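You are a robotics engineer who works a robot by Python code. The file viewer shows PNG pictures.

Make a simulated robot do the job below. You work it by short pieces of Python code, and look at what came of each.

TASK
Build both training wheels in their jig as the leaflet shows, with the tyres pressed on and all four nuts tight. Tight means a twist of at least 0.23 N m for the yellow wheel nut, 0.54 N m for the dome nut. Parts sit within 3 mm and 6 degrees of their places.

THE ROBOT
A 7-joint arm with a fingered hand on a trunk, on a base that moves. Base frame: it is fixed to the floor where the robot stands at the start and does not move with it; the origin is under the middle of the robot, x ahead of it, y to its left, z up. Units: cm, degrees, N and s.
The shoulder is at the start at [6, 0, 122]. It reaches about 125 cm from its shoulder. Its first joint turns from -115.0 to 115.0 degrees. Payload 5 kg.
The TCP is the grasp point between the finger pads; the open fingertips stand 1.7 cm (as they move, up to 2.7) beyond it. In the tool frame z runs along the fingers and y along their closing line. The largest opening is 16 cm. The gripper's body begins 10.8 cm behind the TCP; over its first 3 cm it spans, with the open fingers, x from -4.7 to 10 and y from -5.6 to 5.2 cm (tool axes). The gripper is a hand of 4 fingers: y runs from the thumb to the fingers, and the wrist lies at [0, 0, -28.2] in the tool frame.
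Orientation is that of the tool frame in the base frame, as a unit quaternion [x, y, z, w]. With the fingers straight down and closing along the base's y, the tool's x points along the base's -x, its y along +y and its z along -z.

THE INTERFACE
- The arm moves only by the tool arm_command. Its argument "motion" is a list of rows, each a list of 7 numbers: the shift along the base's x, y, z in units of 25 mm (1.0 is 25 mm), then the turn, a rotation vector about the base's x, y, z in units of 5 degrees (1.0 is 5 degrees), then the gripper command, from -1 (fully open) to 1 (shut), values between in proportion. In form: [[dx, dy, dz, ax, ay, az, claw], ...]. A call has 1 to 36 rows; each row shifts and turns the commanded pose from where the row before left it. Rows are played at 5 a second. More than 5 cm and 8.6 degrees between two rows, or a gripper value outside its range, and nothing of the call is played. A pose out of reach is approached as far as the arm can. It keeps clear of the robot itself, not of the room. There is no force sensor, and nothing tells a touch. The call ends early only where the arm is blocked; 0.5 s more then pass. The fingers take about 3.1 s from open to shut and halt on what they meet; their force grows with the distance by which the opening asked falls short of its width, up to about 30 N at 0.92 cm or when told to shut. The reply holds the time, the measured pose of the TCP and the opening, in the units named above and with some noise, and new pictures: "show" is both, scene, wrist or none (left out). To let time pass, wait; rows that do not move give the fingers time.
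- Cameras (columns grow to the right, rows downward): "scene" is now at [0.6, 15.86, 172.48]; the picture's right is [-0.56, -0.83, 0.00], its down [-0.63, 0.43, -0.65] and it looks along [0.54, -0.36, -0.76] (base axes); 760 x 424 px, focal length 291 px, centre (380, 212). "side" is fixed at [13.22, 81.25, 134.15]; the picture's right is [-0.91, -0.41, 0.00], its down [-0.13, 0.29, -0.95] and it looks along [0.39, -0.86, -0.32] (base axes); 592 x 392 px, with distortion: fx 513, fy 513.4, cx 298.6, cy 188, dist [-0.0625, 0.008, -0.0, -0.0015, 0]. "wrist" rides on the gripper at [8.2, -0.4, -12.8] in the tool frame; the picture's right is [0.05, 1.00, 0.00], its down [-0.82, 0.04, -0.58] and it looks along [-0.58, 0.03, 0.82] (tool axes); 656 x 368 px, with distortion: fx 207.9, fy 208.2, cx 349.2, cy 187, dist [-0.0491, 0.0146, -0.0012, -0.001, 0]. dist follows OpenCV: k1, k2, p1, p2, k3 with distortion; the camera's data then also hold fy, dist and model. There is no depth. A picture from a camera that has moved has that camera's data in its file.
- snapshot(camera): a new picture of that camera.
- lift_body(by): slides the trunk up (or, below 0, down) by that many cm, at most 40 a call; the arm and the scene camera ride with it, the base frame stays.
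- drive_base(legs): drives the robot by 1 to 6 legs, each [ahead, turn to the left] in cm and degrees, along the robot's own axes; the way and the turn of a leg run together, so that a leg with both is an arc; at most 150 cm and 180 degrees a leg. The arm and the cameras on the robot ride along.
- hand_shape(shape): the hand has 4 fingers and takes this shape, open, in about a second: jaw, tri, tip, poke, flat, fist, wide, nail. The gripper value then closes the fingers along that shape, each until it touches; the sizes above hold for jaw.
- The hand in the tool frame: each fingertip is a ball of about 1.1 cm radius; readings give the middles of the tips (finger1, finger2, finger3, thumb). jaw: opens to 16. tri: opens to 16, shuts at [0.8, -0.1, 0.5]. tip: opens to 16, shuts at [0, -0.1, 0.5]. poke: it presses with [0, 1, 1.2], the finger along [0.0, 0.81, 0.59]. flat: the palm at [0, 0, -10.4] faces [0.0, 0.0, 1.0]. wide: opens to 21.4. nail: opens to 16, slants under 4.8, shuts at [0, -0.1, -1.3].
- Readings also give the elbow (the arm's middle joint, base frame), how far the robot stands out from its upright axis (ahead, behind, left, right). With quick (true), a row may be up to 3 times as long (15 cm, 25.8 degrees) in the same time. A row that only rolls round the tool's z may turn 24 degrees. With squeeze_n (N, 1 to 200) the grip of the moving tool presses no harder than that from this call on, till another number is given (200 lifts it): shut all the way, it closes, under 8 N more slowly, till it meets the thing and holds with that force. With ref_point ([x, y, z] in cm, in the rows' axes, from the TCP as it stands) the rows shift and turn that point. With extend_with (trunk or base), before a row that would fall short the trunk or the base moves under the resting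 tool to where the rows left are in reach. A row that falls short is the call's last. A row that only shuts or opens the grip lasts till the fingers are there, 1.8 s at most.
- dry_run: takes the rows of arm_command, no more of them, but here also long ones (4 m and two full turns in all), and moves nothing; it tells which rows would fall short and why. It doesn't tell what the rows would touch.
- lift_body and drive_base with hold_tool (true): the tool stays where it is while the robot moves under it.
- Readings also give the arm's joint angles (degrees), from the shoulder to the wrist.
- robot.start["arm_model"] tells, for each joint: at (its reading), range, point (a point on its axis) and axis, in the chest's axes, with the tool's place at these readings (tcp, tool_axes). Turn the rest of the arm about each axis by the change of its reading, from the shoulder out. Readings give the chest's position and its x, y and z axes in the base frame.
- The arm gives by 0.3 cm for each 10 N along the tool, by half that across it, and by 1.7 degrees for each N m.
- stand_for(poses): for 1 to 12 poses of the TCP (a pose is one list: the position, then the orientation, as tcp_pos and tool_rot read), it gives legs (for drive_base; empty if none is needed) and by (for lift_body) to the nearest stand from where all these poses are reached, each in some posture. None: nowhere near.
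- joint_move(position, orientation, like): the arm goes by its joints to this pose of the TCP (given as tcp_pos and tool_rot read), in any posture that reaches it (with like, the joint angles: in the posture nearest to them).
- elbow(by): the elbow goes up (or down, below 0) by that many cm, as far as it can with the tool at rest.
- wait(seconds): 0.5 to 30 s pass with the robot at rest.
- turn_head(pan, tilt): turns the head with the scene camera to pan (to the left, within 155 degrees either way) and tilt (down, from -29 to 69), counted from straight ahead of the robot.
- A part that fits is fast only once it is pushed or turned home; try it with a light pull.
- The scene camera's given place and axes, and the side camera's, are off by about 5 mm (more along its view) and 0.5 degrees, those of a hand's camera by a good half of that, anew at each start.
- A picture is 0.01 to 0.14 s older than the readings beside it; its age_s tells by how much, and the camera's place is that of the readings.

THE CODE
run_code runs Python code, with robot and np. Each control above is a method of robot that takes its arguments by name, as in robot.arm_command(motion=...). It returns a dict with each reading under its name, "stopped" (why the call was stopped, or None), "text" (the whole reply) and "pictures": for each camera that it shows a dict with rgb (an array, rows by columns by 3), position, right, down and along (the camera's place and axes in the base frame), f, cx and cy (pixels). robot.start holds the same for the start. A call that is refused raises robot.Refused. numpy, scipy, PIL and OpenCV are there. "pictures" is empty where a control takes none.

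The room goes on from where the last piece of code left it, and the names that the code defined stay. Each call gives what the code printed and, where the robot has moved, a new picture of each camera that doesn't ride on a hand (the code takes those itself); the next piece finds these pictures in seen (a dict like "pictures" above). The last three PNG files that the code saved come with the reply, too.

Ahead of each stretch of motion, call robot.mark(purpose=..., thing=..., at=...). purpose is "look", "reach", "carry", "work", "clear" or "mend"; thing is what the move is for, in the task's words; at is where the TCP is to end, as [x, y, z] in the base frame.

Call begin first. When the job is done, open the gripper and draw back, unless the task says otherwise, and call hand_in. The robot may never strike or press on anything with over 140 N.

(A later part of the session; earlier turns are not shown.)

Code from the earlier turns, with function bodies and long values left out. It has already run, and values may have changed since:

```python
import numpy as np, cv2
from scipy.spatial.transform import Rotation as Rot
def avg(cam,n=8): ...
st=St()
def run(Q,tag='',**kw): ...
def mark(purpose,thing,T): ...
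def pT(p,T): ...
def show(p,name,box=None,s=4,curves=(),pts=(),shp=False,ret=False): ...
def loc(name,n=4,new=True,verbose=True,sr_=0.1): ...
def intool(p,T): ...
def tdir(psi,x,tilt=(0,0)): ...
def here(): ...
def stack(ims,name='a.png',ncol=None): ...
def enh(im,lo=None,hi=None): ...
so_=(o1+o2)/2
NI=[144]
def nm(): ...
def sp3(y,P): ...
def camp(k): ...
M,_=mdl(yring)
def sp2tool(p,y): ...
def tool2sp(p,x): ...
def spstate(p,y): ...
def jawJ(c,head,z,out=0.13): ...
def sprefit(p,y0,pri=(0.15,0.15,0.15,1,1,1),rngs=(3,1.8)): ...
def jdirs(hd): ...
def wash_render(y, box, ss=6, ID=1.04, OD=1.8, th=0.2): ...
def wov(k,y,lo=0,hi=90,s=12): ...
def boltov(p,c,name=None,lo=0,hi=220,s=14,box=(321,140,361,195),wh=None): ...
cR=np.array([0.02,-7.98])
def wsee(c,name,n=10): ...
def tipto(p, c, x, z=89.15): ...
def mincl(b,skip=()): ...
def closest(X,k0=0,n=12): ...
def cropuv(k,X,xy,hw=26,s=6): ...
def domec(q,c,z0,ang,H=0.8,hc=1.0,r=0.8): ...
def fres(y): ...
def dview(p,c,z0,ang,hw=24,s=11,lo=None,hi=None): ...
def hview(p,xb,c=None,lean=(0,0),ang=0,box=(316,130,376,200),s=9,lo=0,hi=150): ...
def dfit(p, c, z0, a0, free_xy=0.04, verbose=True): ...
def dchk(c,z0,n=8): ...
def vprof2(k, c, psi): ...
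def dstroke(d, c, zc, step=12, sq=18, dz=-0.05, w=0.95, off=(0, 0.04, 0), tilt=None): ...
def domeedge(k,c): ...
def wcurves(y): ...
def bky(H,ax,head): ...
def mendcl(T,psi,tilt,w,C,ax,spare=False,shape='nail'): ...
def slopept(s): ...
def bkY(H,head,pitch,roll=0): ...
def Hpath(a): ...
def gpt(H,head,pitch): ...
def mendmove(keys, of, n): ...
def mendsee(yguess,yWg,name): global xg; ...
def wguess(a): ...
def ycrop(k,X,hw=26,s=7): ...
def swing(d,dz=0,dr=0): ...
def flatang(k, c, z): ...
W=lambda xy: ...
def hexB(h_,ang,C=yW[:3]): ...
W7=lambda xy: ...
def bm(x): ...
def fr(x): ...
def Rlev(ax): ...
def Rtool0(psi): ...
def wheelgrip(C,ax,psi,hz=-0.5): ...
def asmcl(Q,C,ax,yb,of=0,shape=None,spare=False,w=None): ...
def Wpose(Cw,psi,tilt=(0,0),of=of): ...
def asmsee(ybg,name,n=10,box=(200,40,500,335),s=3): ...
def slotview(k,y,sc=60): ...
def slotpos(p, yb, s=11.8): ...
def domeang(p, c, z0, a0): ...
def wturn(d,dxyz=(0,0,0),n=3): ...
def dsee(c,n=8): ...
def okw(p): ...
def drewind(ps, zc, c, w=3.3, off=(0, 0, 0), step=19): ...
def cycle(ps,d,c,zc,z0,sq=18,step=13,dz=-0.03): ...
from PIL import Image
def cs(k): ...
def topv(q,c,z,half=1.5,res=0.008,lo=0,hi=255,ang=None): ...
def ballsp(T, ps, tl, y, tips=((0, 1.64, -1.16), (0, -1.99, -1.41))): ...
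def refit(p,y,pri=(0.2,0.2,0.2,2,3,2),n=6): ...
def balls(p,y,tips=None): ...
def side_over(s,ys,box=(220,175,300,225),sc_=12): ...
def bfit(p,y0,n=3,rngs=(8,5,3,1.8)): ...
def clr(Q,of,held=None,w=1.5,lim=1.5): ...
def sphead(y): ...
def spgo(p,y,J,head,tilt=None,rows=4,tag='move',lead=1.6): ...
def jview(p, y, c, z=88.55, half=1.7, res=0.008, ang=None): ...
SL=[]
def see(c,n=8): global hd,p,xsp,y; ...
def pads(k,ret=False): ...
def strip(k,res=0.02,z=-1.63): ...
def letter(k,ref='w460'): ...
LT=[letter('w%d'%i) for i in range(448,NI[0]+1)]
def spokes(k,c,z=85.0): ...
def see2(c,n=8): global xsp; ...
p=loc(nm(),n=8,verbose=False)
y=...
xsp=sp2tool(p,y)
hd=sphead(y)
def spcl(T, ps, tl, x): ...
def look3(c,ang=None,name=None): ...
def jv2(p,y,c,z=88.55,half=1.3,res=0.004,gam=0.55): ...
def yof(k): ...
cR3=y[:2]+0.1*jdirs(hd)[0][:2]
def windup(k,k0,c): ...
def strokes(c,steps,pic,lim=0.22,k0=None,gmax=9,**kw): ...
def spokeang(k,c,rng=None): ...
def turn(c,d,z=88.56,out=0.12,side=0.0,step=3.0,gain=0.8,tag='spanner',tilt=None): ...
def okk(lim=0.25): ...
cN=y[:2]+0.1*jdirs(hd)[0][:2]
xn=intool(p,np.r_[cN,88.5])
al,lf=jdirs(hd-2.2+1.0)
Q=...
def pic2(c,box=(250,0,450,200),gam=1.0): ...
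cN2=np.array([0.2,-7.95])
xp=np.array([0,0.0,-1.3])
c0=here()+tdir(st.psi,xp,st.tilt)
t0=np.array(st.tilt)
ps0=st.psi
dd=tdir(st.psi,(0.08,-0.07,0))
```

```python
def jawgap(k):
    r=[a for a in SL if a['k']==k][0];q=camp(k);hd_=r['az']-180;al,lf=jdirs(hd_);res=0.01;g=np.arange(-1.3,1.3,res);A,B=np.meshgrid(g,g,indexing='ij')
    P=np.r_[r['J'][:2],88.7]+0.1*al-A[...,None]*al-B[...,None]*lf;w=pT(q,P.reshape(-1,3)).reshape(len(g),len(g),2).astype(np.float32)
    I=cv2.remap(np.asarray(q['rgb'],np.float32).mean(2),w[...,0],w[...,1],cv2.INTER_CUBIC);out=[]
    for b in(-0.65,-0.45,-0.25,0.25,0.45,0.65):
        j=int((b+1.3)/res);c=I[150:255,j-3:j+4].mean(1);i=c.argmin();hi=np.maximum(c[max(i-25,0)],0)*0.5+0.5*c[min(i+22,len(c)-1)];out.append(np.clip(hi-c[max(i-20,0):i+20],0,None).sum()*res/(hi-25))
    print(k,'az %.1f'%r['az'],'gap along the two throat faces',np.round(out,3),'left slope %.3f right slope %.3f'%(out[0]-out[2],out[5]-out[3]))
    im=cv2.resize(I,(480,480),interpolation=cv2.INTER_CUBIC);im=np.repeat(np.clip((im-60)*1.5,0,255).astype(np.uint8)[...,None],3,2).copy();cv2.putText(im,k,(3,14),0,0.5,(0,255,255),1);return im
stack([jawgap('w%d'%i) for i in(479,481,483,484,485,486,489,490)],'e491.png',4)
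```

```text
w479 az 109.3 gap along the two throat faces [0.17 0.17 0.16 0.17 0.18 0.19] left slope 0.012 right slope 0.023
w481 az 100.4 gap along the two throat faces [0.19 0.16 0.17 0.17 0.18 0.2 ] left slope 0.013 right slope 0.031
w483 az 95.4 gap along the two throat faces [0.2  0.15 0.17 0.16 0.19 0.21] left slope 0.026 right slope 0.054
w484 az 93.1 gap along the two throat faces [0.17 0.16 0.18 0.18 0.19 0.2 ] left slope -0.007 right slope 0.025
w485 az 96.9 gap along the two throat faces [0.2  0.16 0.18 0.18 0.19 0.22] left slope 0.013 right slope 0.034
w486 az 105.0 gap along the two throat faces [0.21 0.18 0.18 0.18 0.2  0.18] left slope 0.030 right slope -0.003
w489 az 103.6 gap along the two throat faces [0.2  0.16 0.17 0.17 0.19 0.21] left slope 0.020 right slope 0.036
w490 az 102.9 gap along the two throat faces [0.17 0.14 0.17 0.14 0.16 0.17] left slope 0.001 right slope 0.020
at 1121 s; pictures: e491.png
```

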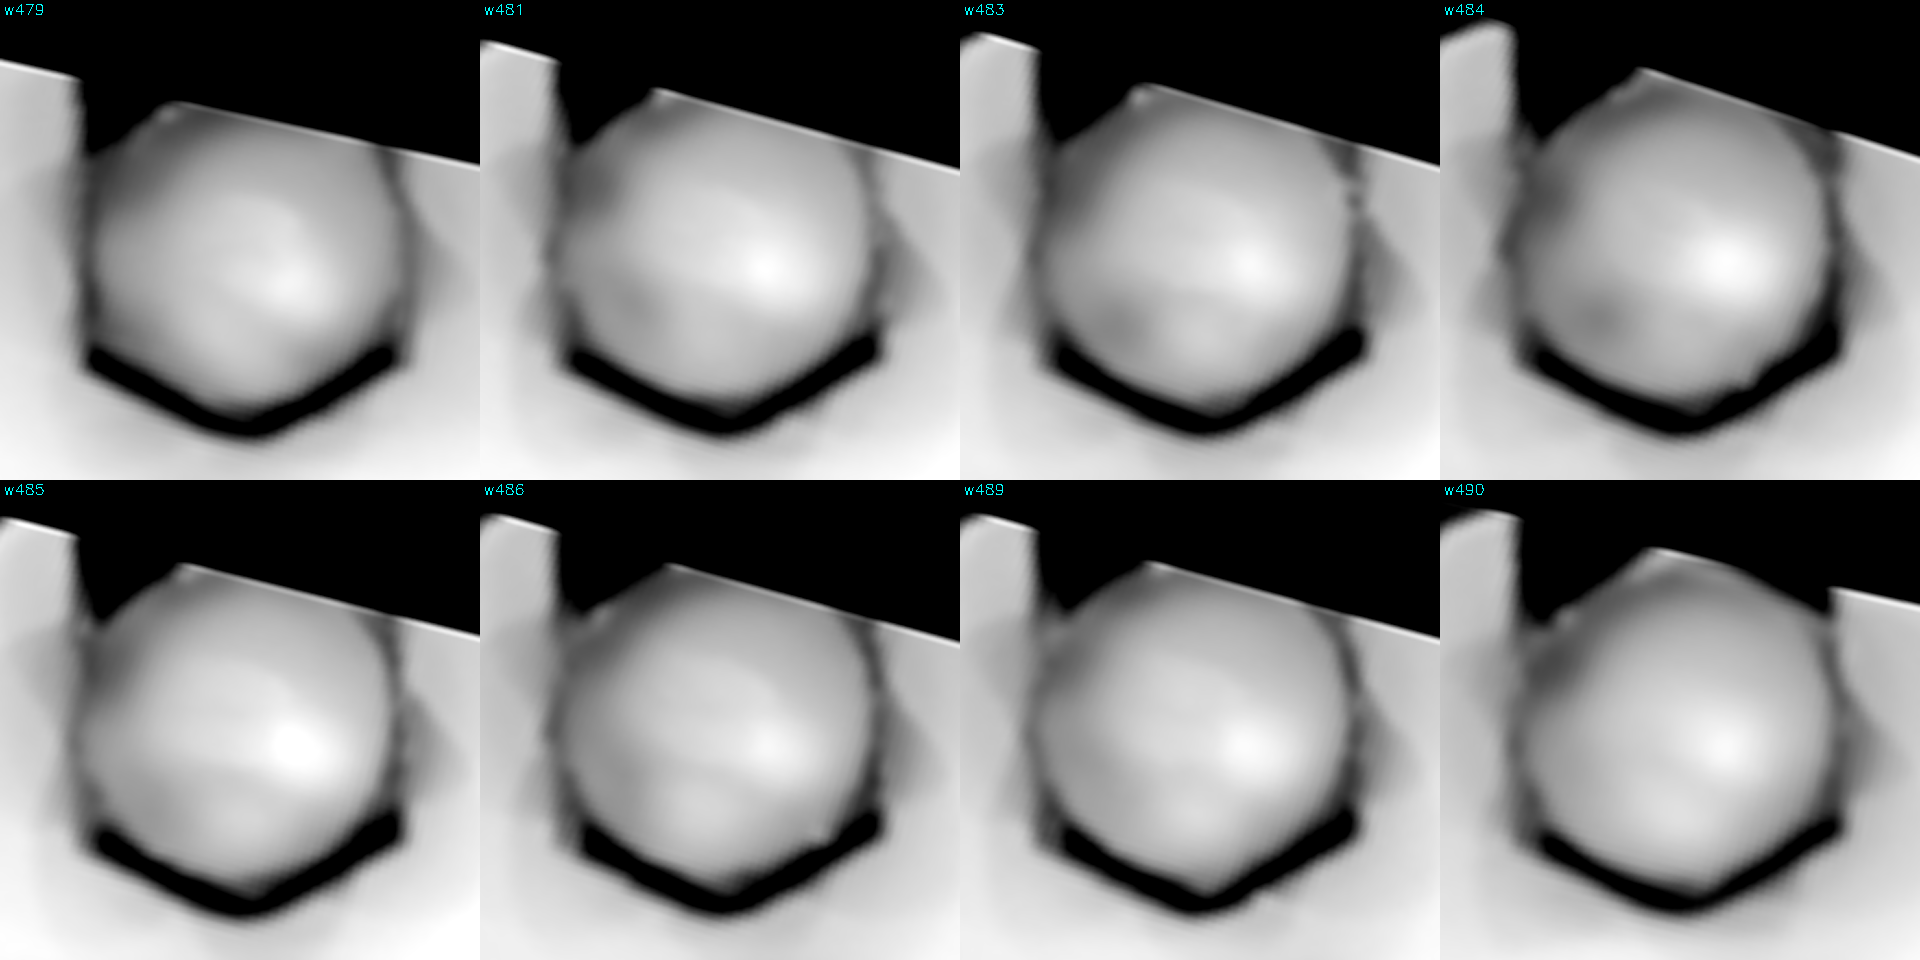

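```python
def spokes2(k,c,z=85.0,lean=(0,0)):
    q=camp(k);an=np.radians(np.arange(20,230,0.25));rs=np.arange(2.6,4.6,0.04)
    P=np.array([[[c[0]+r*np.cos(a),c[1]+r*np.sin(a),z-r*(np.cos(a)*lean[0]+np.sin(a)*lean[1])] for a in an] for r in rs]);w=pT(q,P.reshape(-1,3)).reshape(len(rs),len(an),2).astype(np.float32)
    return cv2.remap(np.ascontiguousarray(np.asarray(q['rgb'],np.float32)),w[...,0],w[...,1],cv2.INTER_CUBIC)
ims=[]
for k in ['w%d'%i for i in (472,479,480,481,482,483,484,485,486,487,488,489,490)]:
    r=[a for a in SL if a['k']==k][0];al_,lf_=jdirs(r['az']-180);d=r['J'][:2]+0.1*al_[:2]-cR3 if k!='w472' else np.zeros(2)
    im=cv2.resize(enh(spokes2(k,cR3+d*0.42,lean=d/5.5),0,190),(1680,90),interpolation=cv2.INTER_CUBIC).copy();cv2.putText(im,k+' %.0f'%r['az'],(3,14),0,0.5,(255,255,0),1)
    for a in range(0,210,5): cv2.line(im,(a*8,82 if a%10 else 74),(a*8,90),(255,0,0),1)
    ims.append(im)
stack(ims,'e492.png',1)
```

```text
at 1121 s; pictures: e492.png
```

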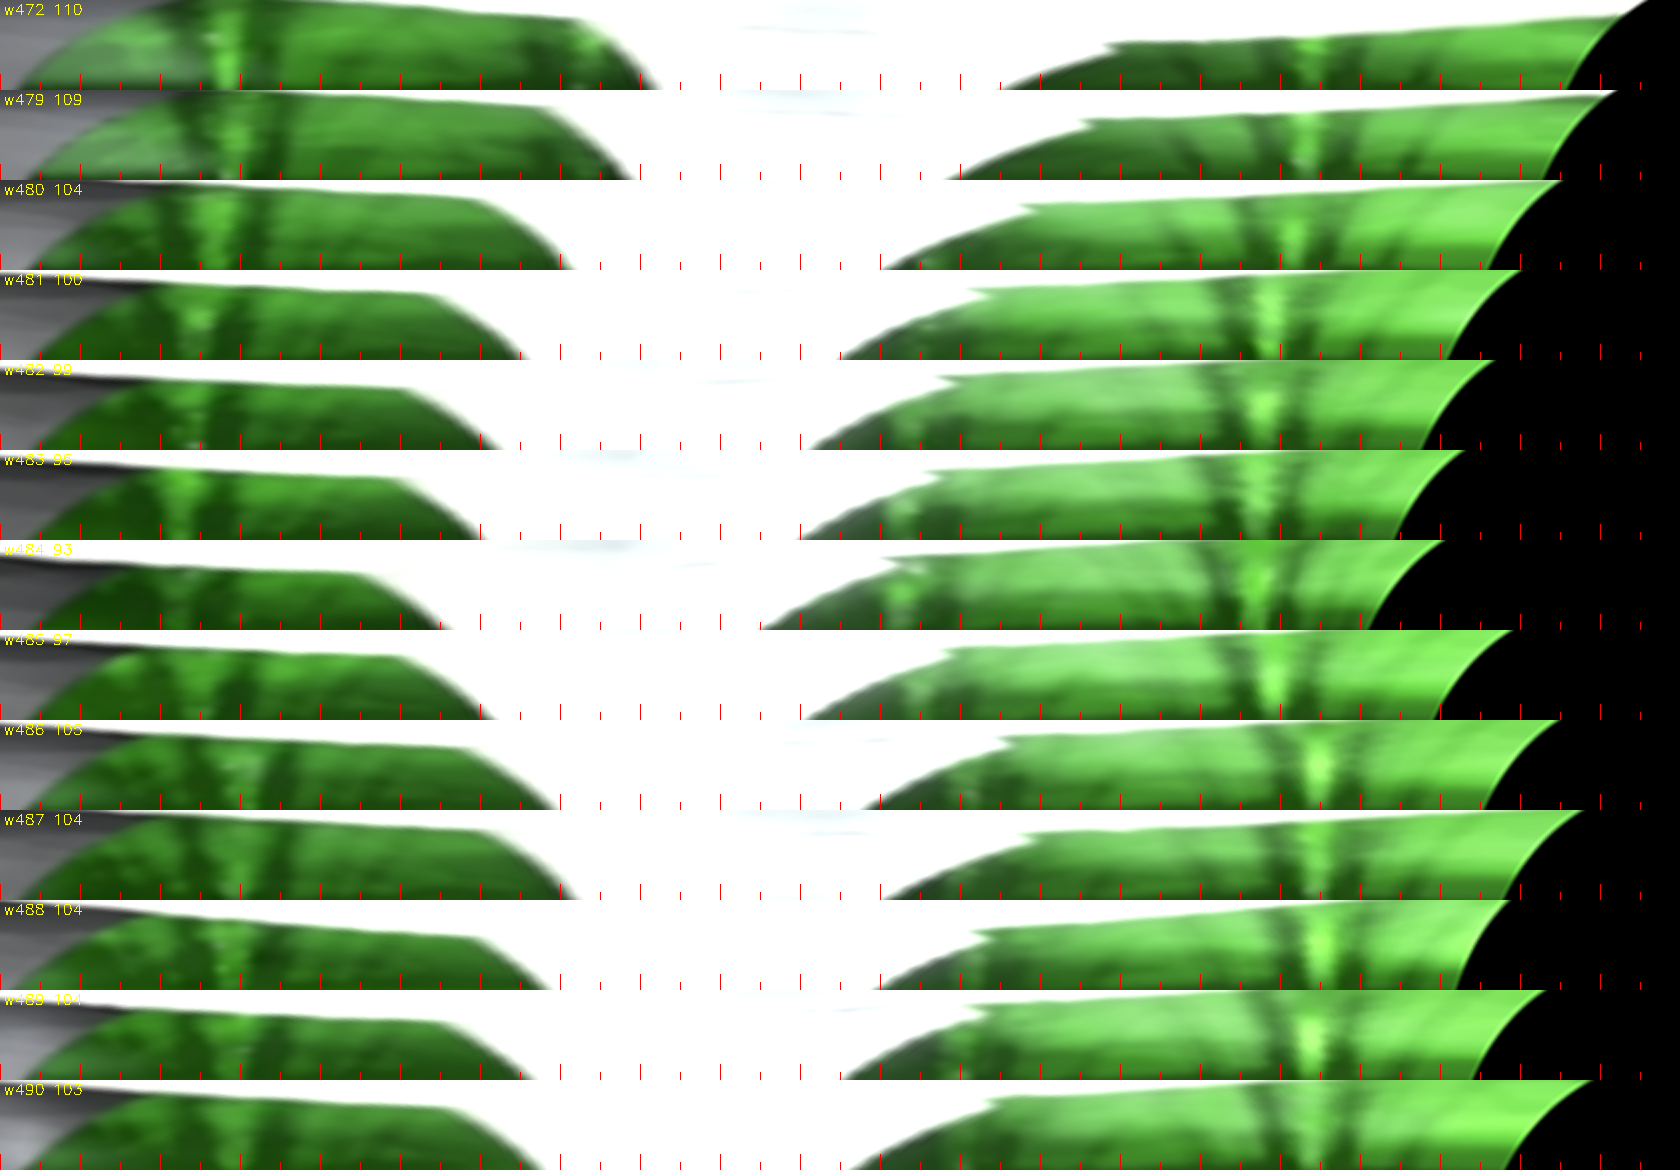

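```python
xp=np.array([0,-0.05,-1.25]);c0=here()+tdir(st.psi,xp,st.tilt);t0=np.array(st.tilt);ps0=st.psi
run(np.array([np.r_[c0-tdir(ps0,xp,t0+[-4*a,0]),ps0,t0+[-4*a,0],1.0] for a in(0.2,0.45,0.7,0.9,1)]),'roll',quiet=True)
see(cN2);LT.append(letter('w%d'%NI[0]));print(balls(p,y,((0,1.65,-1.2),(0,-1.9,-1.41))),xsp[:3]);pic2(cN2)
```

```text
w491 az 104.4 J [ 0.27 -7.81 88.85] axis: along 0.09 left -0.13 | pitch -9.3 roll -8.2 | shank y -0.030 z -1.28 yaw 3.73 Jz -0.42 Jx 8.58| lag 0.20 (0.02) along -0.15 z 0.57 rx -0.08 rz -0.21 | w 1.18 f 1.69 t -1.78
w491 shank -0.022 yaw 3.64 dx 0.212 | thumb -0.613 finger 0.595 gap 1.208 | in thumb -0.592 in finger -0.617 diff -0.025 | corr 0.78
[[-1.67, -0.46, -0.15], [1.86, -0.76, 0.2]] [ 8.58 -0.99 -0.42]
at 1122 s; pictures: scene, side, e491.png
```

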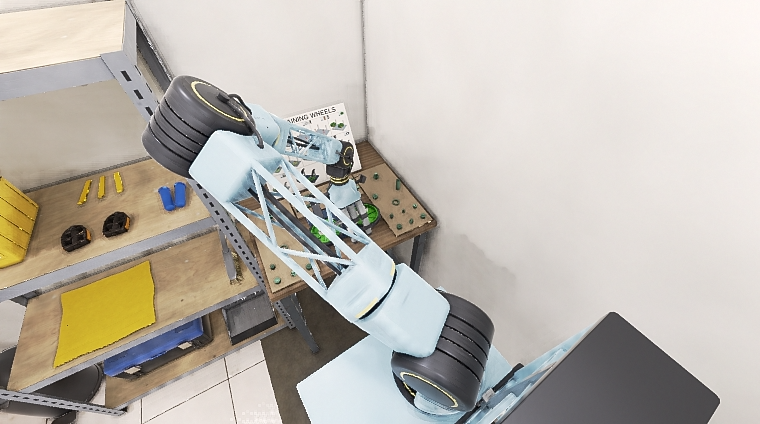

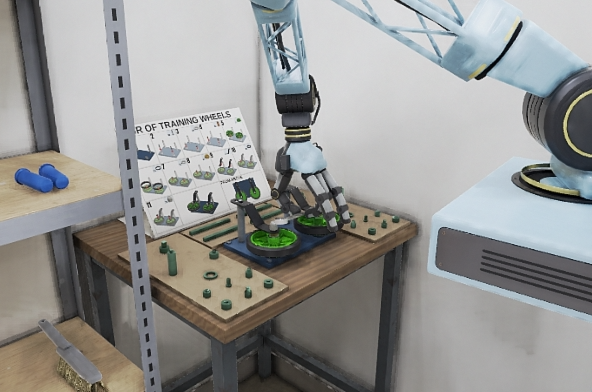

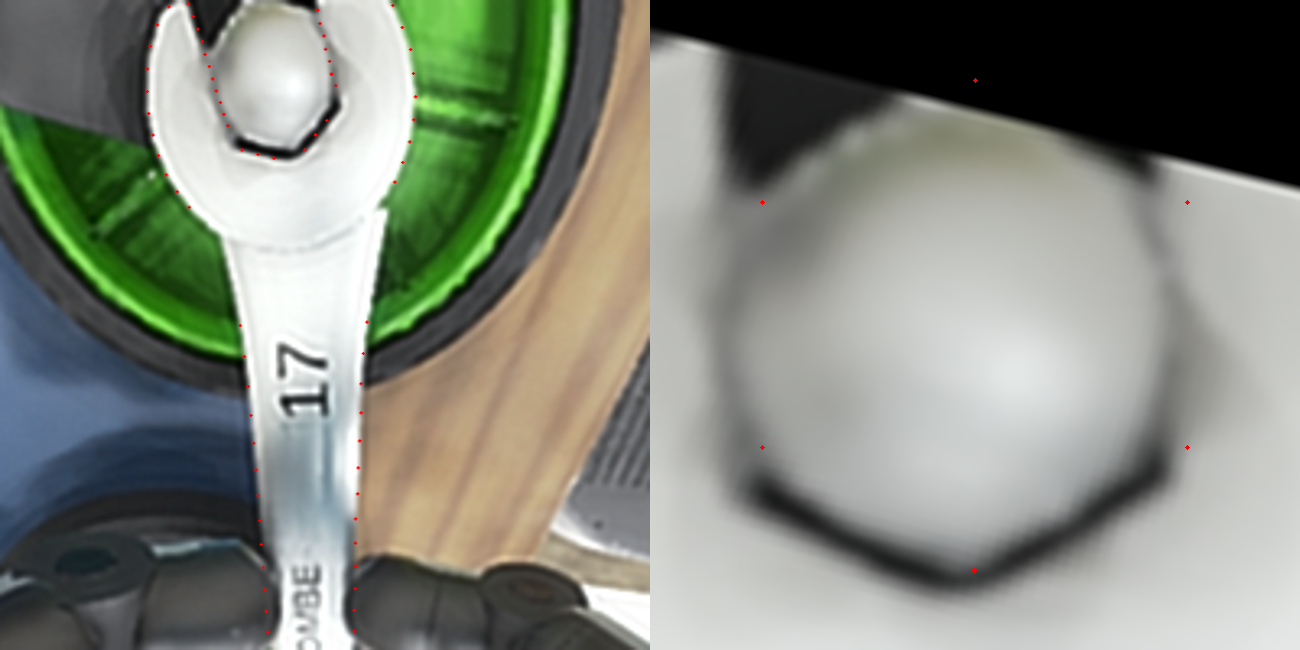

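```python
im=see(cR);pic2(cR)
s=robot.snapshot(camera='side')['pictures']['side'];sc=robot.snapshot(camera='scene')['pictures']['scene']
show(s,'d34.png',(190,140,370,260),s=8,shp=True)
show(p,'d35.png',None,s=2.5,shp=True)
print(st.last['text'][:1500])
```

```text
w492 az 104.3 J [ 0.27 -7.81 88.86] axis: along 0.03 left -0.30 | pitch -9.3 roll -8.1 | shank y -0.032 z -1.29 yaw 3.71 Jz -0.42 Jx 8.58| lag 0.20 (0.02) along -0.15 z 0.57 rx -0.08 rz -0.20 | w 1.18 f 1.69 t -1.78
t: 1121.8
tcp_pos: [57.67, -20.79, 89.04]
tool_rot: [-0.654, 0.753, 0.066, -0.014]
width: 1.18
shape: nail
fingertips: [[2.95, 9.47, 0.37], [0.02, 1.69, -1.14], [-3.02, 9.45, 0.44], [-0.04, -1.78, -1.46]]
joint angles: [-28.1, 56.7, -52.4, 112.2, 58.5, 53.3, 116.4]
elbow: [48.2, 9.8, 146.67]
joints allow a turn about the tool's z of: [60.0, -360.0]
trunk travel left (down, up): [-57.3, 41.7]
robot x, y, heading: [-0.32, 3.19, -13.1]
stands out: [72.0, 31.0, 35.0, 35.0]
chest position: [-0.3, 3.47, 121.78]
chest axes: [[0.9736, -0.2284, -0.0001], [0.2284, 0.9736, -0.0002], [0.0001, 0.0002, 1.0]]
head pan, tilt: [-34.1, 49.6]
at 1122 s; pictures: e492.png, d34.png, d35.png
```

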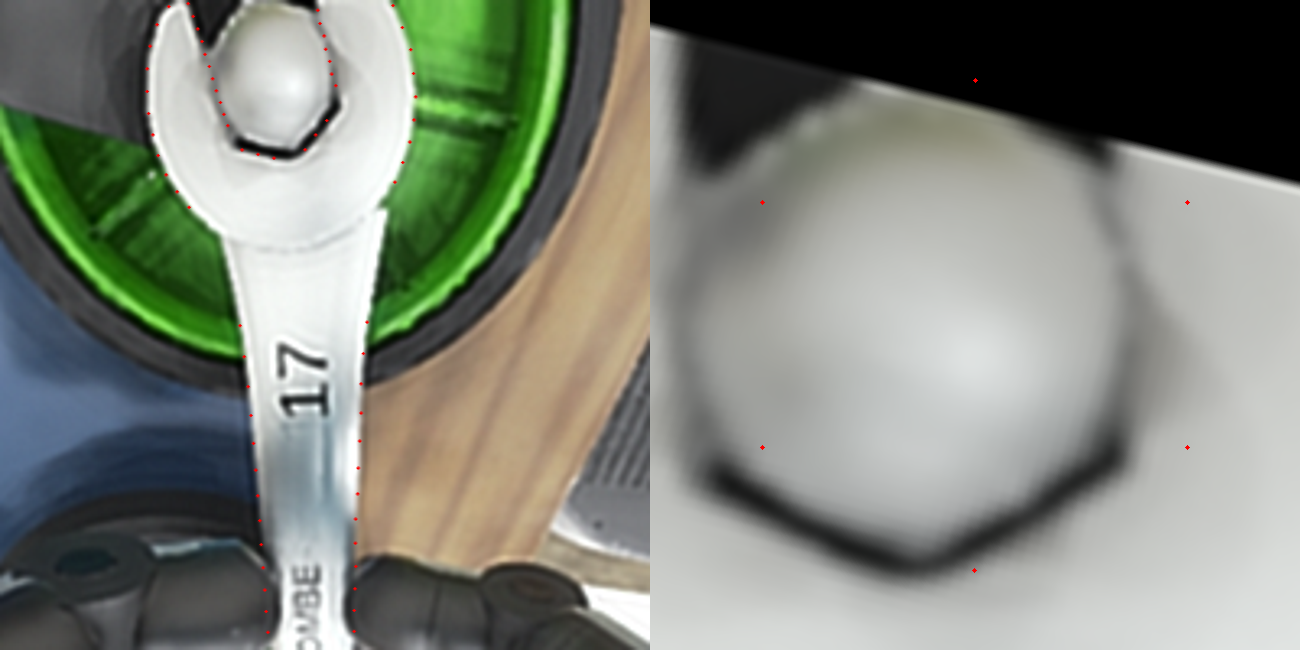

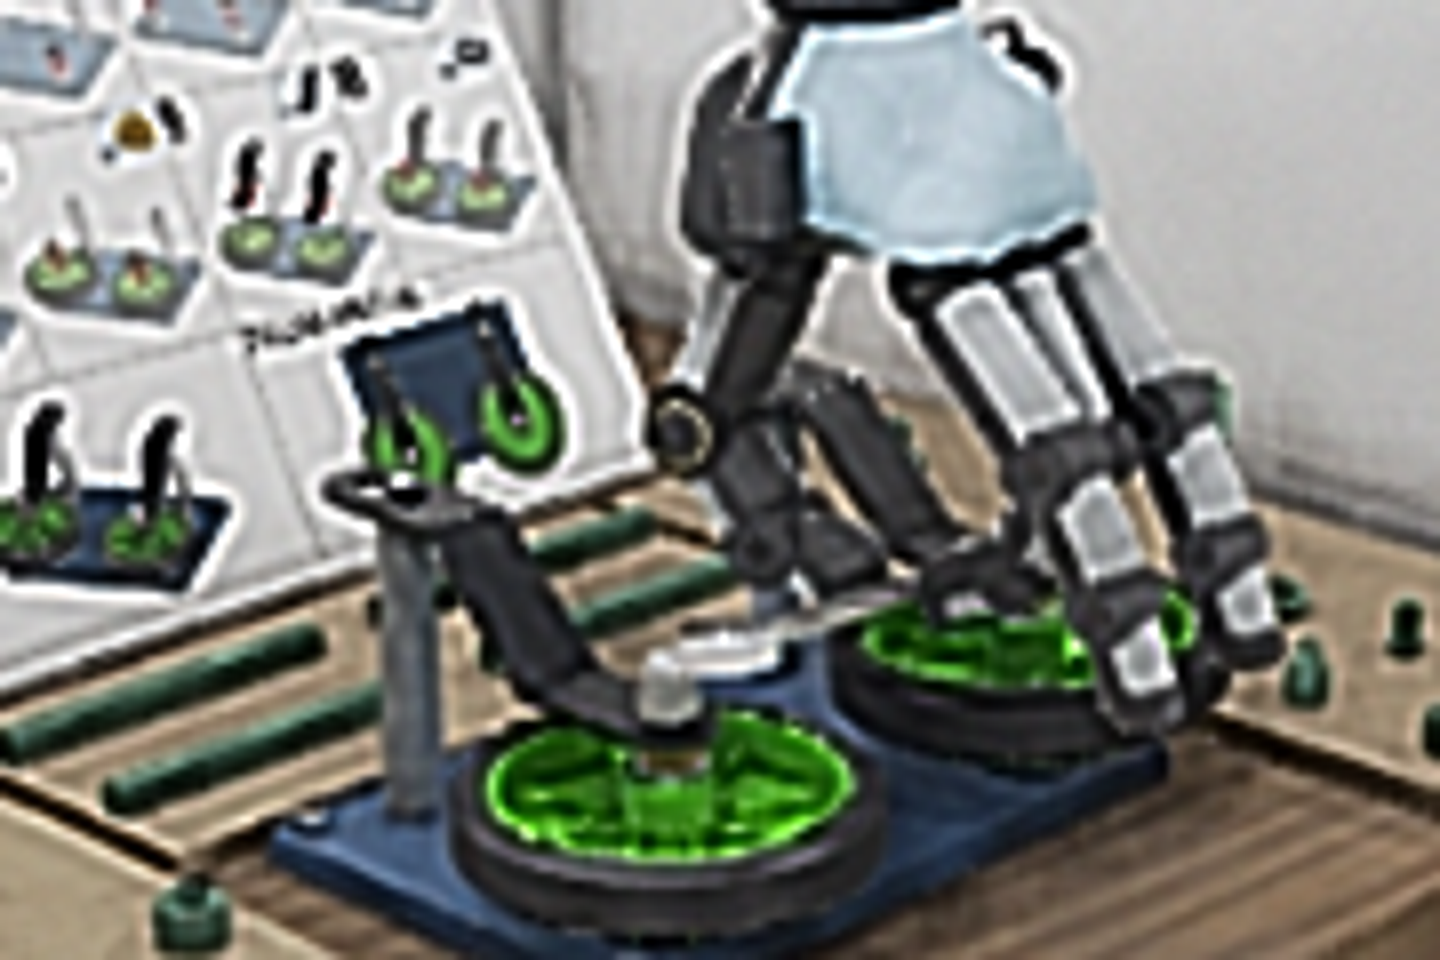

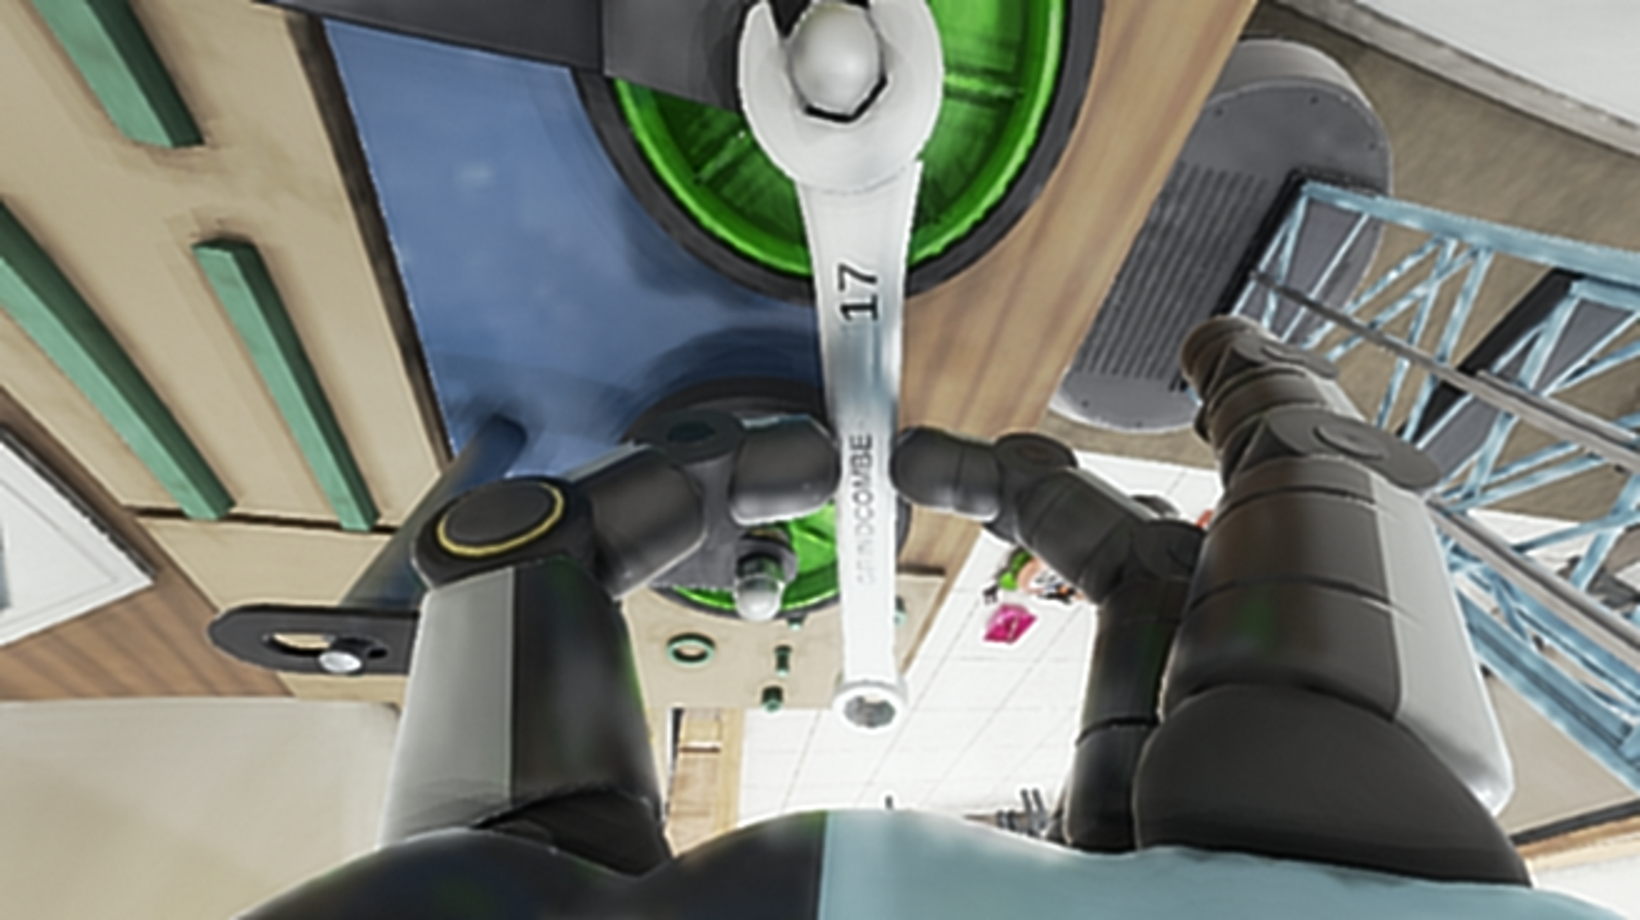

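```python
import linecache
ks=[k for k in linecache.cache if 'code' in k]
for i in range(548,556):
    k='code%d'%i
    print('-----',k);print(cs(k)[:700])
x_=xsp.copy();RES={}
for k in ['w%d'%i for i in range(492,478,-1)]:
    q=camp(k);yy=tool2sp(q,x_)
    for i in range(8): yy=sprefit(q,yy,pri=(0.3,0.3,0.3,3,3,3))
    x_=sp2tool(q,yy);h_=sphead(yy);al_,lf_=jdirs(h_);n_=Rot.from_rotvec(yy[3:],degrees=True).apply([0,0,1]);d_=np.r_[yy[:2]+0.1*al_[:2]-cR,0]
    RES[k]=yy
    print(k,'az %.1f'%((h_+180)%360),yy[:3].round(2),'normal along %.1f left %.1f'%(np.degrees(n_@al_),np.degrees(n_@lf_)),'nut lean along %.1f left %.1f'%(np.degrees(d_@al_/5.5),np.degrees(d_@lf_/5.5)),'in tool',x_.round(2))
```

```text
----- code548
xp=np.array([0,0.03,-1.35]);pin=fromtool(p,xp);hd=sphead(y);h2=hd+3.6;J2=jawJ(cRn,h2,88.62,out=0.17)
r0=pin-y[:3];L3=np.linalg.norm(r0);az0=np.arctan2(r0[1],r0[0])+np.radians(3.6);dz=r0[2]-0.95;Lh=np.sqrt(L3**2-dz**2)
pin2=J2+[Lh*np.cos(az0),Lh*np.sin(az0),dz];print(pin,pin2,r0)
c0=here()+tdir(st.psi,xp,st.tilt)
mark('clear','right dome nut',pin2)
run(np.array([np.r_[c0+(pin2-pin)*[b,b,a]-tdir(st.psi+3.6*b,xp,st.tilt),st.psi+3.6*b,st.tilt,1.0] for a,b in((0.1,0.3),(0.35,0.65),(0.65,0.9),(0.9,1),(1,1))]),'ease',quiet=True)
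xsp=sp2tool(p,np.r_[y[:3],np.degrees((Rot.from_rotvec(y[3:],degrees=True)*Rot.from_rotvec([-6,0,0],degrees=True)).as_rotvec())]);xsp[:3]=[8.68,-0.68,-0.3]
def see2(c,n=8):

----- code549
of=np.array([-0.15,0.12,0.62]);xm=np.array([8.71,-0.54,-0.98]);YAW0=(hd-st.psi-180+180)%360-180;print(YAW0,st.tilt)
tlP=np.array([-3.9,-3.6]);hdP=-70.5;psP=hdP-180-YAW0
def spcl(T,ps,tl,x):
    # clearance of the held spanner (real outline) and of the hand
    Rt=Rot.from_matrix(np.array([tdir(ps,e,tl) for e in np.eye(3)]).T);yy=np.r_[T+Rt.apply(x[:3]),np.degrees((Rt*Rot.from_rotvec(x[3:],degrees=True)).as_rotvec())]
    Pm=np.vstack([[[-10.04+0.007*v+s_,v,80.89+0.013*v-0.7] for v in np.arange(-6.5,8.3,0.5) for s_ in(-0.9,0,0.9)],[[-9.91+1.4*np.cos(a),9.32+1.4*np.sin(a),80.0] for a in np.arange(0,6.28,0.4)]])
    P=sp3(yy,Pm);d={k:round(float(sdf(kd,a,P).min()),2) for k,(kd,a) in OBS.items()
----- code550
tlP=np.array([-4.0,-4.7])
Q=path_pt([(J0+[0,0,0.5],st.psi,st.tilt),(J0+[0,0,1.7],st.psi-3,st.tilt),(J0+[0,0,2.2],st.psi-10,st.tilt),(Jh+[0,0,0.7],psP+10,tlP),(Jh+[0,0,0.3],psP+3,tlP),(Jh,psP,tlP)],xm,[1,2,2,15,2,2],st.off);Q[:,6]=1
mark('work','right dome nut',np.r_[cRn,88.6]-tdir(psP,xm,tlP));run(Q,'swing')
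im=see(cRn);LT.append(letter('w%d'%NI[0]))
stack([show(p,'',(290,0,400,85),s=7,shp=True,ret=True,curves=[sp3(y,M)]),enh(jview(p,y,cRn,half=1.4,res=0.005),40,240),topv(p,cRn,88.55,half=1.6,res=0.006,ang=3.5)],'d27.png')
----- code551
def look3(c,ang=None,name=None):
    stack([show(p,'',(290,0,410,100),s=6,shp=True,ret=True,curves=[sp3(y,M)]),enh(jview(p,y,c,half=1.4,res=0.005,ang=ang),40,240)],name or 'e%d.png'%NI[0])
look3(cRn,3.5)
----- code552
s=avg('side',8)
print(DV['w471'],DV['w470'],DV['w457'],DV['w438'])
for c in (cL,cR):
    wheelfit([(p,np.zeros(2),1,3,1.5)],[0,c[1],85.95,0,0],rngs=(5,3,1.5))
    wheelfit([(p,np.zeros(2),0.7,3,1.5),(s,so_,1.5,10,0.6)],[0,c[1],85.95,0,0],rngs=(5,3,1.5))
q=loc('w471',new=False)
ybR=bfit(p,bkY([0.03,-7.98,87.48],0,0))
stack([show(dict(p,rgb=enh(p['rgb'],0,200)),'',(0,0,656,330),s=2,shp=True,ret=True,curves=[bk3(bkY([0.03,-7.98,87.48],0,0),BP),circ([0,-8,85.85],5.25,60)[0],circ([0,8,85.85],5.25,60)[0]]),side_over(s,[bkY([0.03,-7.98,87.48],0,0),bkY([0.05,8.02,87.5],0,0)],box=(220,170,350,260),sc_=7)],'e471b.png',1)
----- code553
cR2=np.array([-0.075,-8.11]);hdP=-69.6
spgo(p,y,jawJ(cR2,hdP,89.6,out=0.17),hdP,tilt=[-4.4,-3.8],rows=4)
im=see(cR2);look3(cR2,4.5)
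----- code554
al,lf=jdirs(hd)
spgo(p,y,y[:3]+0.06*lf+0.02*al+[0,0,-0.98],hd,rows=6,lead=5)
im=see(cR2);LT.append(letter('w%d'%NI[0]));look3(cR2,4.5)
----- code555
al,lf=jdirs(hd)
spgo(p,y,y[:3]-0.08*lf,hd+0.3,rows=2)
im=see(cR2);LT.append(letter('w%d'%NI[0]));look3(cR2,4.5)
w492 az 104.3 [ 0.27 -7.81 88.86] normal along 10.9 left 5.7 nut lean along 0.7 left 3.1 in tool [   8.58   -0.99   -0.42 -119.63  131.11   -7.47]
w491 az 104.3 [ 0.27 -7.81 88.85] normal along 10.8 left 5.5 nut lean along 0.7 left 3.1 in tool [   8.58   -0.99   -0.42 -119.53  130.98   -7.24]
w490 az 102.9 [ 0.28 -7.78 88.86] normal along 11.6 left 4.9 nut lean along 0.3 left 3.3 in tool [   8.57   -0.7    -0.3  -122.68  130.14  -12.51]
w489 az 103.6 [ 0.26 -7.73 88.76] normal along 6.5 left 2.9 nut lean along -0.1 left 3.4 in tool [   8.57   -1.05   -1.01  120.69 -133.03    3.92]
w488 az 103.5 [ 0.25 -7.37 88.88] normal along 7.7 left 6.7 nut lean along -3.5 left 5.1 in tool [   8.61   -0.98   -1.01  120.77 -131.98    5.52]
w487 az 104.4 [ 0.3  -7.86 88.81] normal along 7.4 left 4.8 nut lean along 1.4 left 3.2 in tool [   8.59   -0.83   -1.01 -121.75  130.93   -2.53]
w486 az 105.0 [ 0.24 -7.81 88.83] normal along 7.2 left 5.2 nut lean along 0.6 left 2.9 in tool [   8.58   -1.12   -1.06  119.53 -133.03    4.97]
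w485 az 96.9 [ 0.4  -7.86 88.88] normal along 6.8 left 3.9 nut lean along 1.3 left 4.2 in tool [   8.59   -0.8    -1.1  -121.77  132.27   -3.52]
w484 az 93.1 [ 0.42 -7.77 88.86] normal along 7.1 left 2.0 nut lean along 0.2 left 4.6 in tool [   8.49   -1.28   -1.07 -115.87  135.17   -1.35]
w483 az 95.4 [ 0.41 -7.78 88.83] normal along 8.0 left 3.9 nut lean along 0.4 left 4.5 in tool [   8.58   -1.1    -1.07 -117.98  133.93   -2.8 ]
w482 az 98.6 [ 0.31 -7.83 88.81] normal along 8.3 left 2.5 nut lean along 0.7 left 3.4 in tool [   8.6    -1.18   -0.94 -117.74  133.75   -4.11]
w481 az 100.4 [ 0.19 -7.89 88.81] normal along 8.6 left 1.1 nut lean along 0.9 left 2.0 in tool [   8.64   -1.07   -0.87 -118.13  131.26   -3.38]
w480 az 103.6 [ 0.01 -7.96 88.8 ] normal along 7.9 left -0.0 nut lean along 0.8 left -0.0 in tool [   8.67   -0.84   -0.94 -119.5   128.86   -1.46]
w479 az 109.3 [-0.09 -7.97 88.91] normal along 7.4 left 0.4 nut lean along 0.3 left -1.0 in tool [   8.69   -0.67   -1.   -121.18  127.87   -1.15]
at 1122 s; pictures: none, as the robot has not moved
```

```python
print([(r['k'],round(r['lag'],2),round(r['rlag'],2)) for r in SL[-10:]],st.tilt)
# sign check: which ty raises the jaw end (tool +x)?
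print(tdir(st.psi,(8.6,0,0),st.tilt),tdir(st.psi,(8.6,0,0),np.array(st.tilt)+[0,3]))
def rel(c=None):
    al_,lf_=jdirs(hd);n_=Rot.from_rotvec(y[3:],degrees=True).apply([0,0,1]);d_=np.r_[y[:2]+0.1*al_[:2]-(cR if c is None else c),0]
    print('   normal along %.1f left %.1f | nut lean along %.1f left %.1f | rel roll %.1f'%(np.degrees(n_@al_),np.degrees(n_@lf_),np.degrees(d_@al_/5.5),np.degrees(d_@lf_/5.5),np.degrees(n_@lf_-d_@lf_/5.5)))
rel()
```

```text
[('w483', np.float64(0.4), np.float64(0.34)), ('w484', np.float64(0.53), np.float64(0.5)), ('w485', np.float64(0.13), np.float64(-0.02)), ('w486', np.float64(0.16), np.float64(0.03)), ('w487', np.float64(0.11), np.float64(0.12)), ('w488', np.float64(0.11), np.float64(0.0)), ('w489', np.float64(0.04), np.float64(-0.06)), ('w490', np.float64(-0.01), np.float64(-0.19)), ('w491', np.float64(0.2), np.float64(0.02)), ('w492', np.float64(0.2), np.float64(0.02))] [-6.8 -3.8]
[ 1.55 -8.44 -0.57] [ 1.58 -8.45 -0.12]
   normal along 10.9 left 5.7 | nut lean along 0.7 left 3.1 | rel roll 2.6
at 1122 s; pictures: none, as the robot has not moved
```

```python
mark('clear','right dome nut',here()+st.off)
xp=np.array([0,-0.05,-1.25]);c0=here()+tdir(st.psi,xp,st.tilt);t0=np.array(st.tilt);ps0=st.psi
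run(np.array([np.r_[c0-tdir(ps0,xp,t0+[a,b]),ps0,t0+[a,b],1.0] for a,b in((0.8,0),(2.0,0.3),(3.2,0.9),(4.0,1.8),(4.4,2.8),(4.5,3.4))]),'roll',quiet=True)
see(cN2);rel();LT.append(letter('w%d'%NI[0]));print(balls(p,y,((0,1.65,-1.2),(0,-1.9,-1.41))),xsp[:3]);pic2(cN2)
```

```text
w493 az 102.0 J [ 0.11 -7.8  89.81] axis: along 0.17 left 0.01 | pitch -4.2 roll -5.7 | shank y -0.182 z -1.43 yaw 1.37 Jz -0.76 Jx 8.58| lag 0.16 (0.07) along -0.25 z 0.59 rx 0.18 rz -0.24 | w 0.92 f 1.39 t -1.87
   normal along 5.5 left 4.6 | nut lean along -0.2 left 1.7 | rel roll 2.9
w493 shank -0.053 yaw -5.47 dx -0.084 | thumb -0.624 finger 0.345 gap 0.969 | in thumb -0.571 in finger -0.398 diff 0.173 | corr 0.35
[[-1.81, -0.61, -0.35], [1.71, -0.73, 0.09]] [ 8.58 -0.68 -0.76]
at 1123 s; pictures: scene, side, e493.png
```

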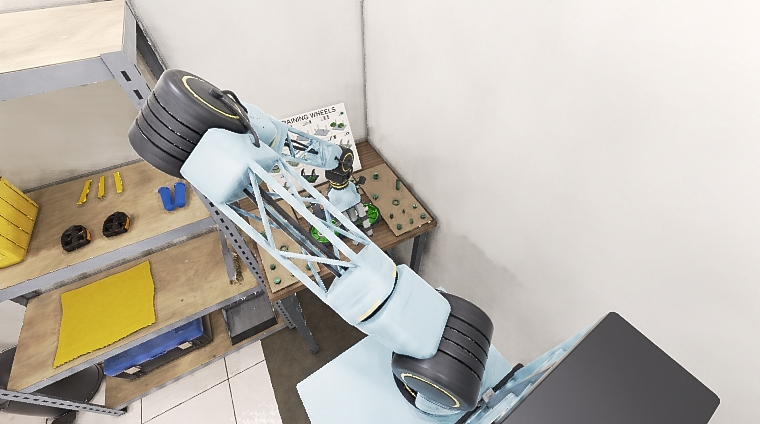

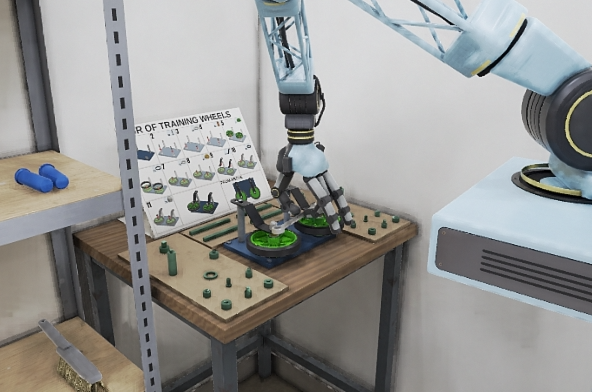

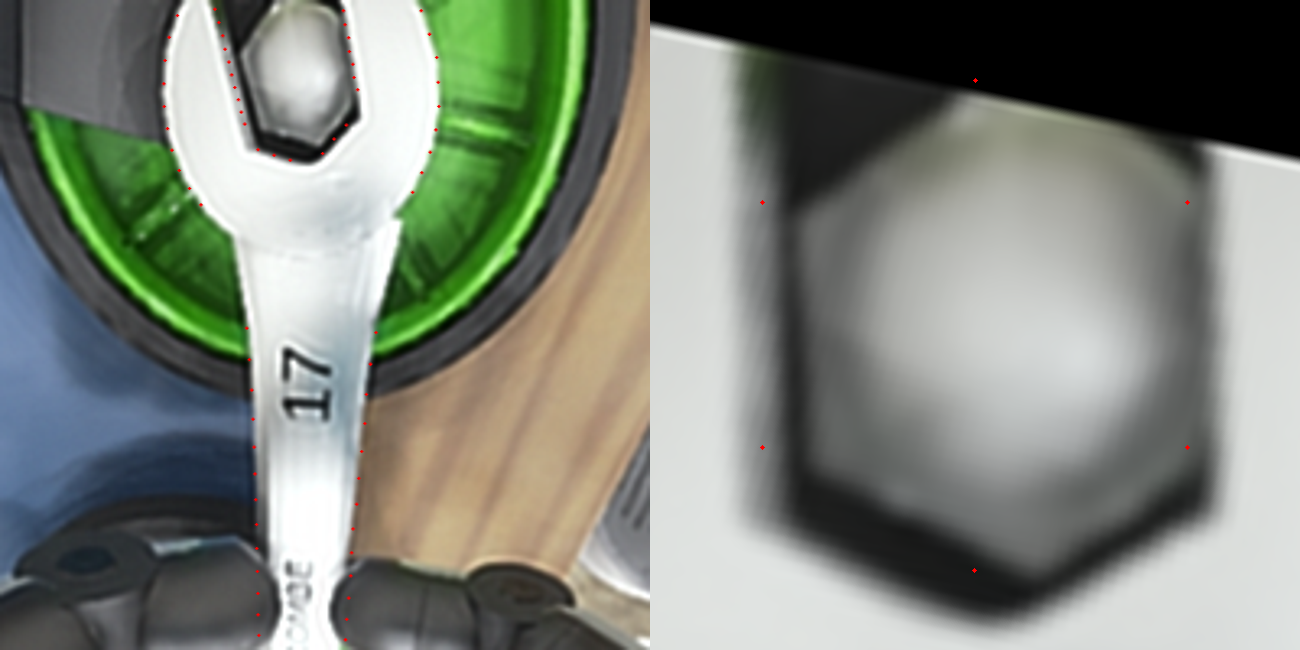

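```python
print(st.last['fingertips'],st.last['width'])
p=loc(nm(),n=8,verbose=False);print(st.last['fingertips'],st.last['width'],p['read']['fingertips'])
s=avg('side',8)
best=[]
for dz in(0,-0.3,-0.6):
  for dr in(-15,-7,0,7,15):
    y0=y.copy();R_=Rot.from_rotvec(y0[3:],degrees=True)*Rot.from_rotvec([0,dr,0],degrees=True);y0[3:]=np.degrees(R_.as_rotvec());y0[2]+=dz*0.3
    yy=refit(p,y0,pri=(0.3,0.3,0.3,3,3,3),n=8);print(dz,dr,end='');spstate(p,yy);best.append(yy)
stack([show(dict(p,rgb=enh(p['rgb'],0,240)),'',(270,0,430,300),s=4,shp=True,ret=True),show(s,'',(250,195,330,240),s=14,shp=True,ret=True,curves=[pT(s,sp3(y,M))+so_])],'d36.png')
```

```text
[[3.0, 10.46, 0.06], [-0.01, 1.39, -1.39], [-2.96, 10.38, -0.13], [0.01, -1.87, -1.37]] 0.92
[[3.0, 10.46, 0.06], [-0.01, 1.39, -1.39], [-2.96, 10.38, -0.13], [0.01, -1.87, -1.37]] 0.92 [[3.0, 10.46, 0.06], [-0.01, 1.39, -1.39], [-2.96, 10.38, -0.13], [0.01, -1.87, -1.37]]
0 -15   J [ 0.1  -7.78 89.83] heading -78.2 pitch 0.3 roll -4.9 | shank top at pinch [-0.23 -0.78] J in tool [ 8.56 -0.67 -0.79]
0 -7   J [ 0.13 -7.79 89.87] heading -77.9 pitch -3.9 roll -9.1 | shank top at pinch [-0.19 -1.46] J in tool [ 8.57 -0.7  -0.83]
0 0   J [ 0.13 -7.79 89.87] heading -77.9 pitch -3.9 roll -9.0 | shank top at pinch [-0.19 -1.46] J in tool [ 8.57 -0.69 -0.83]
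0 7   J [ 0.14 -7.79 89.91] heading -77.9 pitch -3.7 roll -10.4 | shank top at pinch [-0.2  -1.48] J in tool [ 8.57 -0.7  -0.87]
0 15   J [ 0.1  -7.78 89.83] heading -78.2 pitch 0.3 roll -5.0 | shank top at pinch [-0.23 -0.78] J in tool [ 8.56 -0.67 -0.79]
-0.3 -15   J [ 0.1  -7.78 89.83] heading -78.2 pitch 0.3 roll -4.9 | shank top at pinch [-0.23 -0.78] J in tool [ 8.55 -0.67 -0.79]
-0.3 -7   J [ 0.1  -7.78 89.83] heading -78.2 pitch 0.3 roll -4.9 | shank top at pinch [-0.23 -0.78] J in tool [ 8.55 -0.67 -0.79]
-0.3 0   J [ 0.13 -7.79 89.88] heading -77.9 pitch -3.8 roll -9.4 | shank top at pinch [-0.19 -1.46] J in tool [ 8.57 -0.7  -0.84]
-0.3 7   J [ 0.13 -7.79 89.89] heading -77.9 pitch -3.8 roll -9.9 | shank top at pinch [-0.2  -1.47] J in tool [ 8.57 -0.7  -0.85]
-0.3 15   J [ 0.1  -7.78 89.84] heading -78.2 pitch 0.3 roll -5.1 | shank top at pinch [-0.23 -0.79] J in tool [ 8.55 -0.67 -0.8 ]
-0.6 -15   J [ 0.1  -7.78 89.83] heading -78.2 pitch 0.3 roll -4.9 | shank top at pinch [-0.23 -0.78] J in tool [ 8.55 -0.67 -0.79]
-0.6 -7   J [ 0.1  -7.78 89.83] heading -78.2 pitch 0.3 roll -4.9 | shank top at pinch [-0.23 -0.78] J in tool [ 8.55 -0.67 -0.79]
-0.6 0   J [ 0.1  -7.78 89.83] heading -78.2 pitch 0.3 roll -5.0 | shank top at pinch [-0.23 -0.79] J in tool [ 8.56 -0.67 -0.79]
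-0.6 7   J [ 0.14 -7.79 89.91] heading -77.9 pitch -3.7 roll -10.4 | shank top at pinch [-0.2  -1.48] J in tool [ 8.57 -0.7  -0.87]
-0.6 15   J [ 0.1  -7.78 89.83] heading -78.2 pitch 0.3 roll -5.0 | shank top at pinch [-0.23 -0.78] J in tool [ 8.55 -0.67 -0.79]
at 1123 s; pictures: none, as the robot has not moved
```

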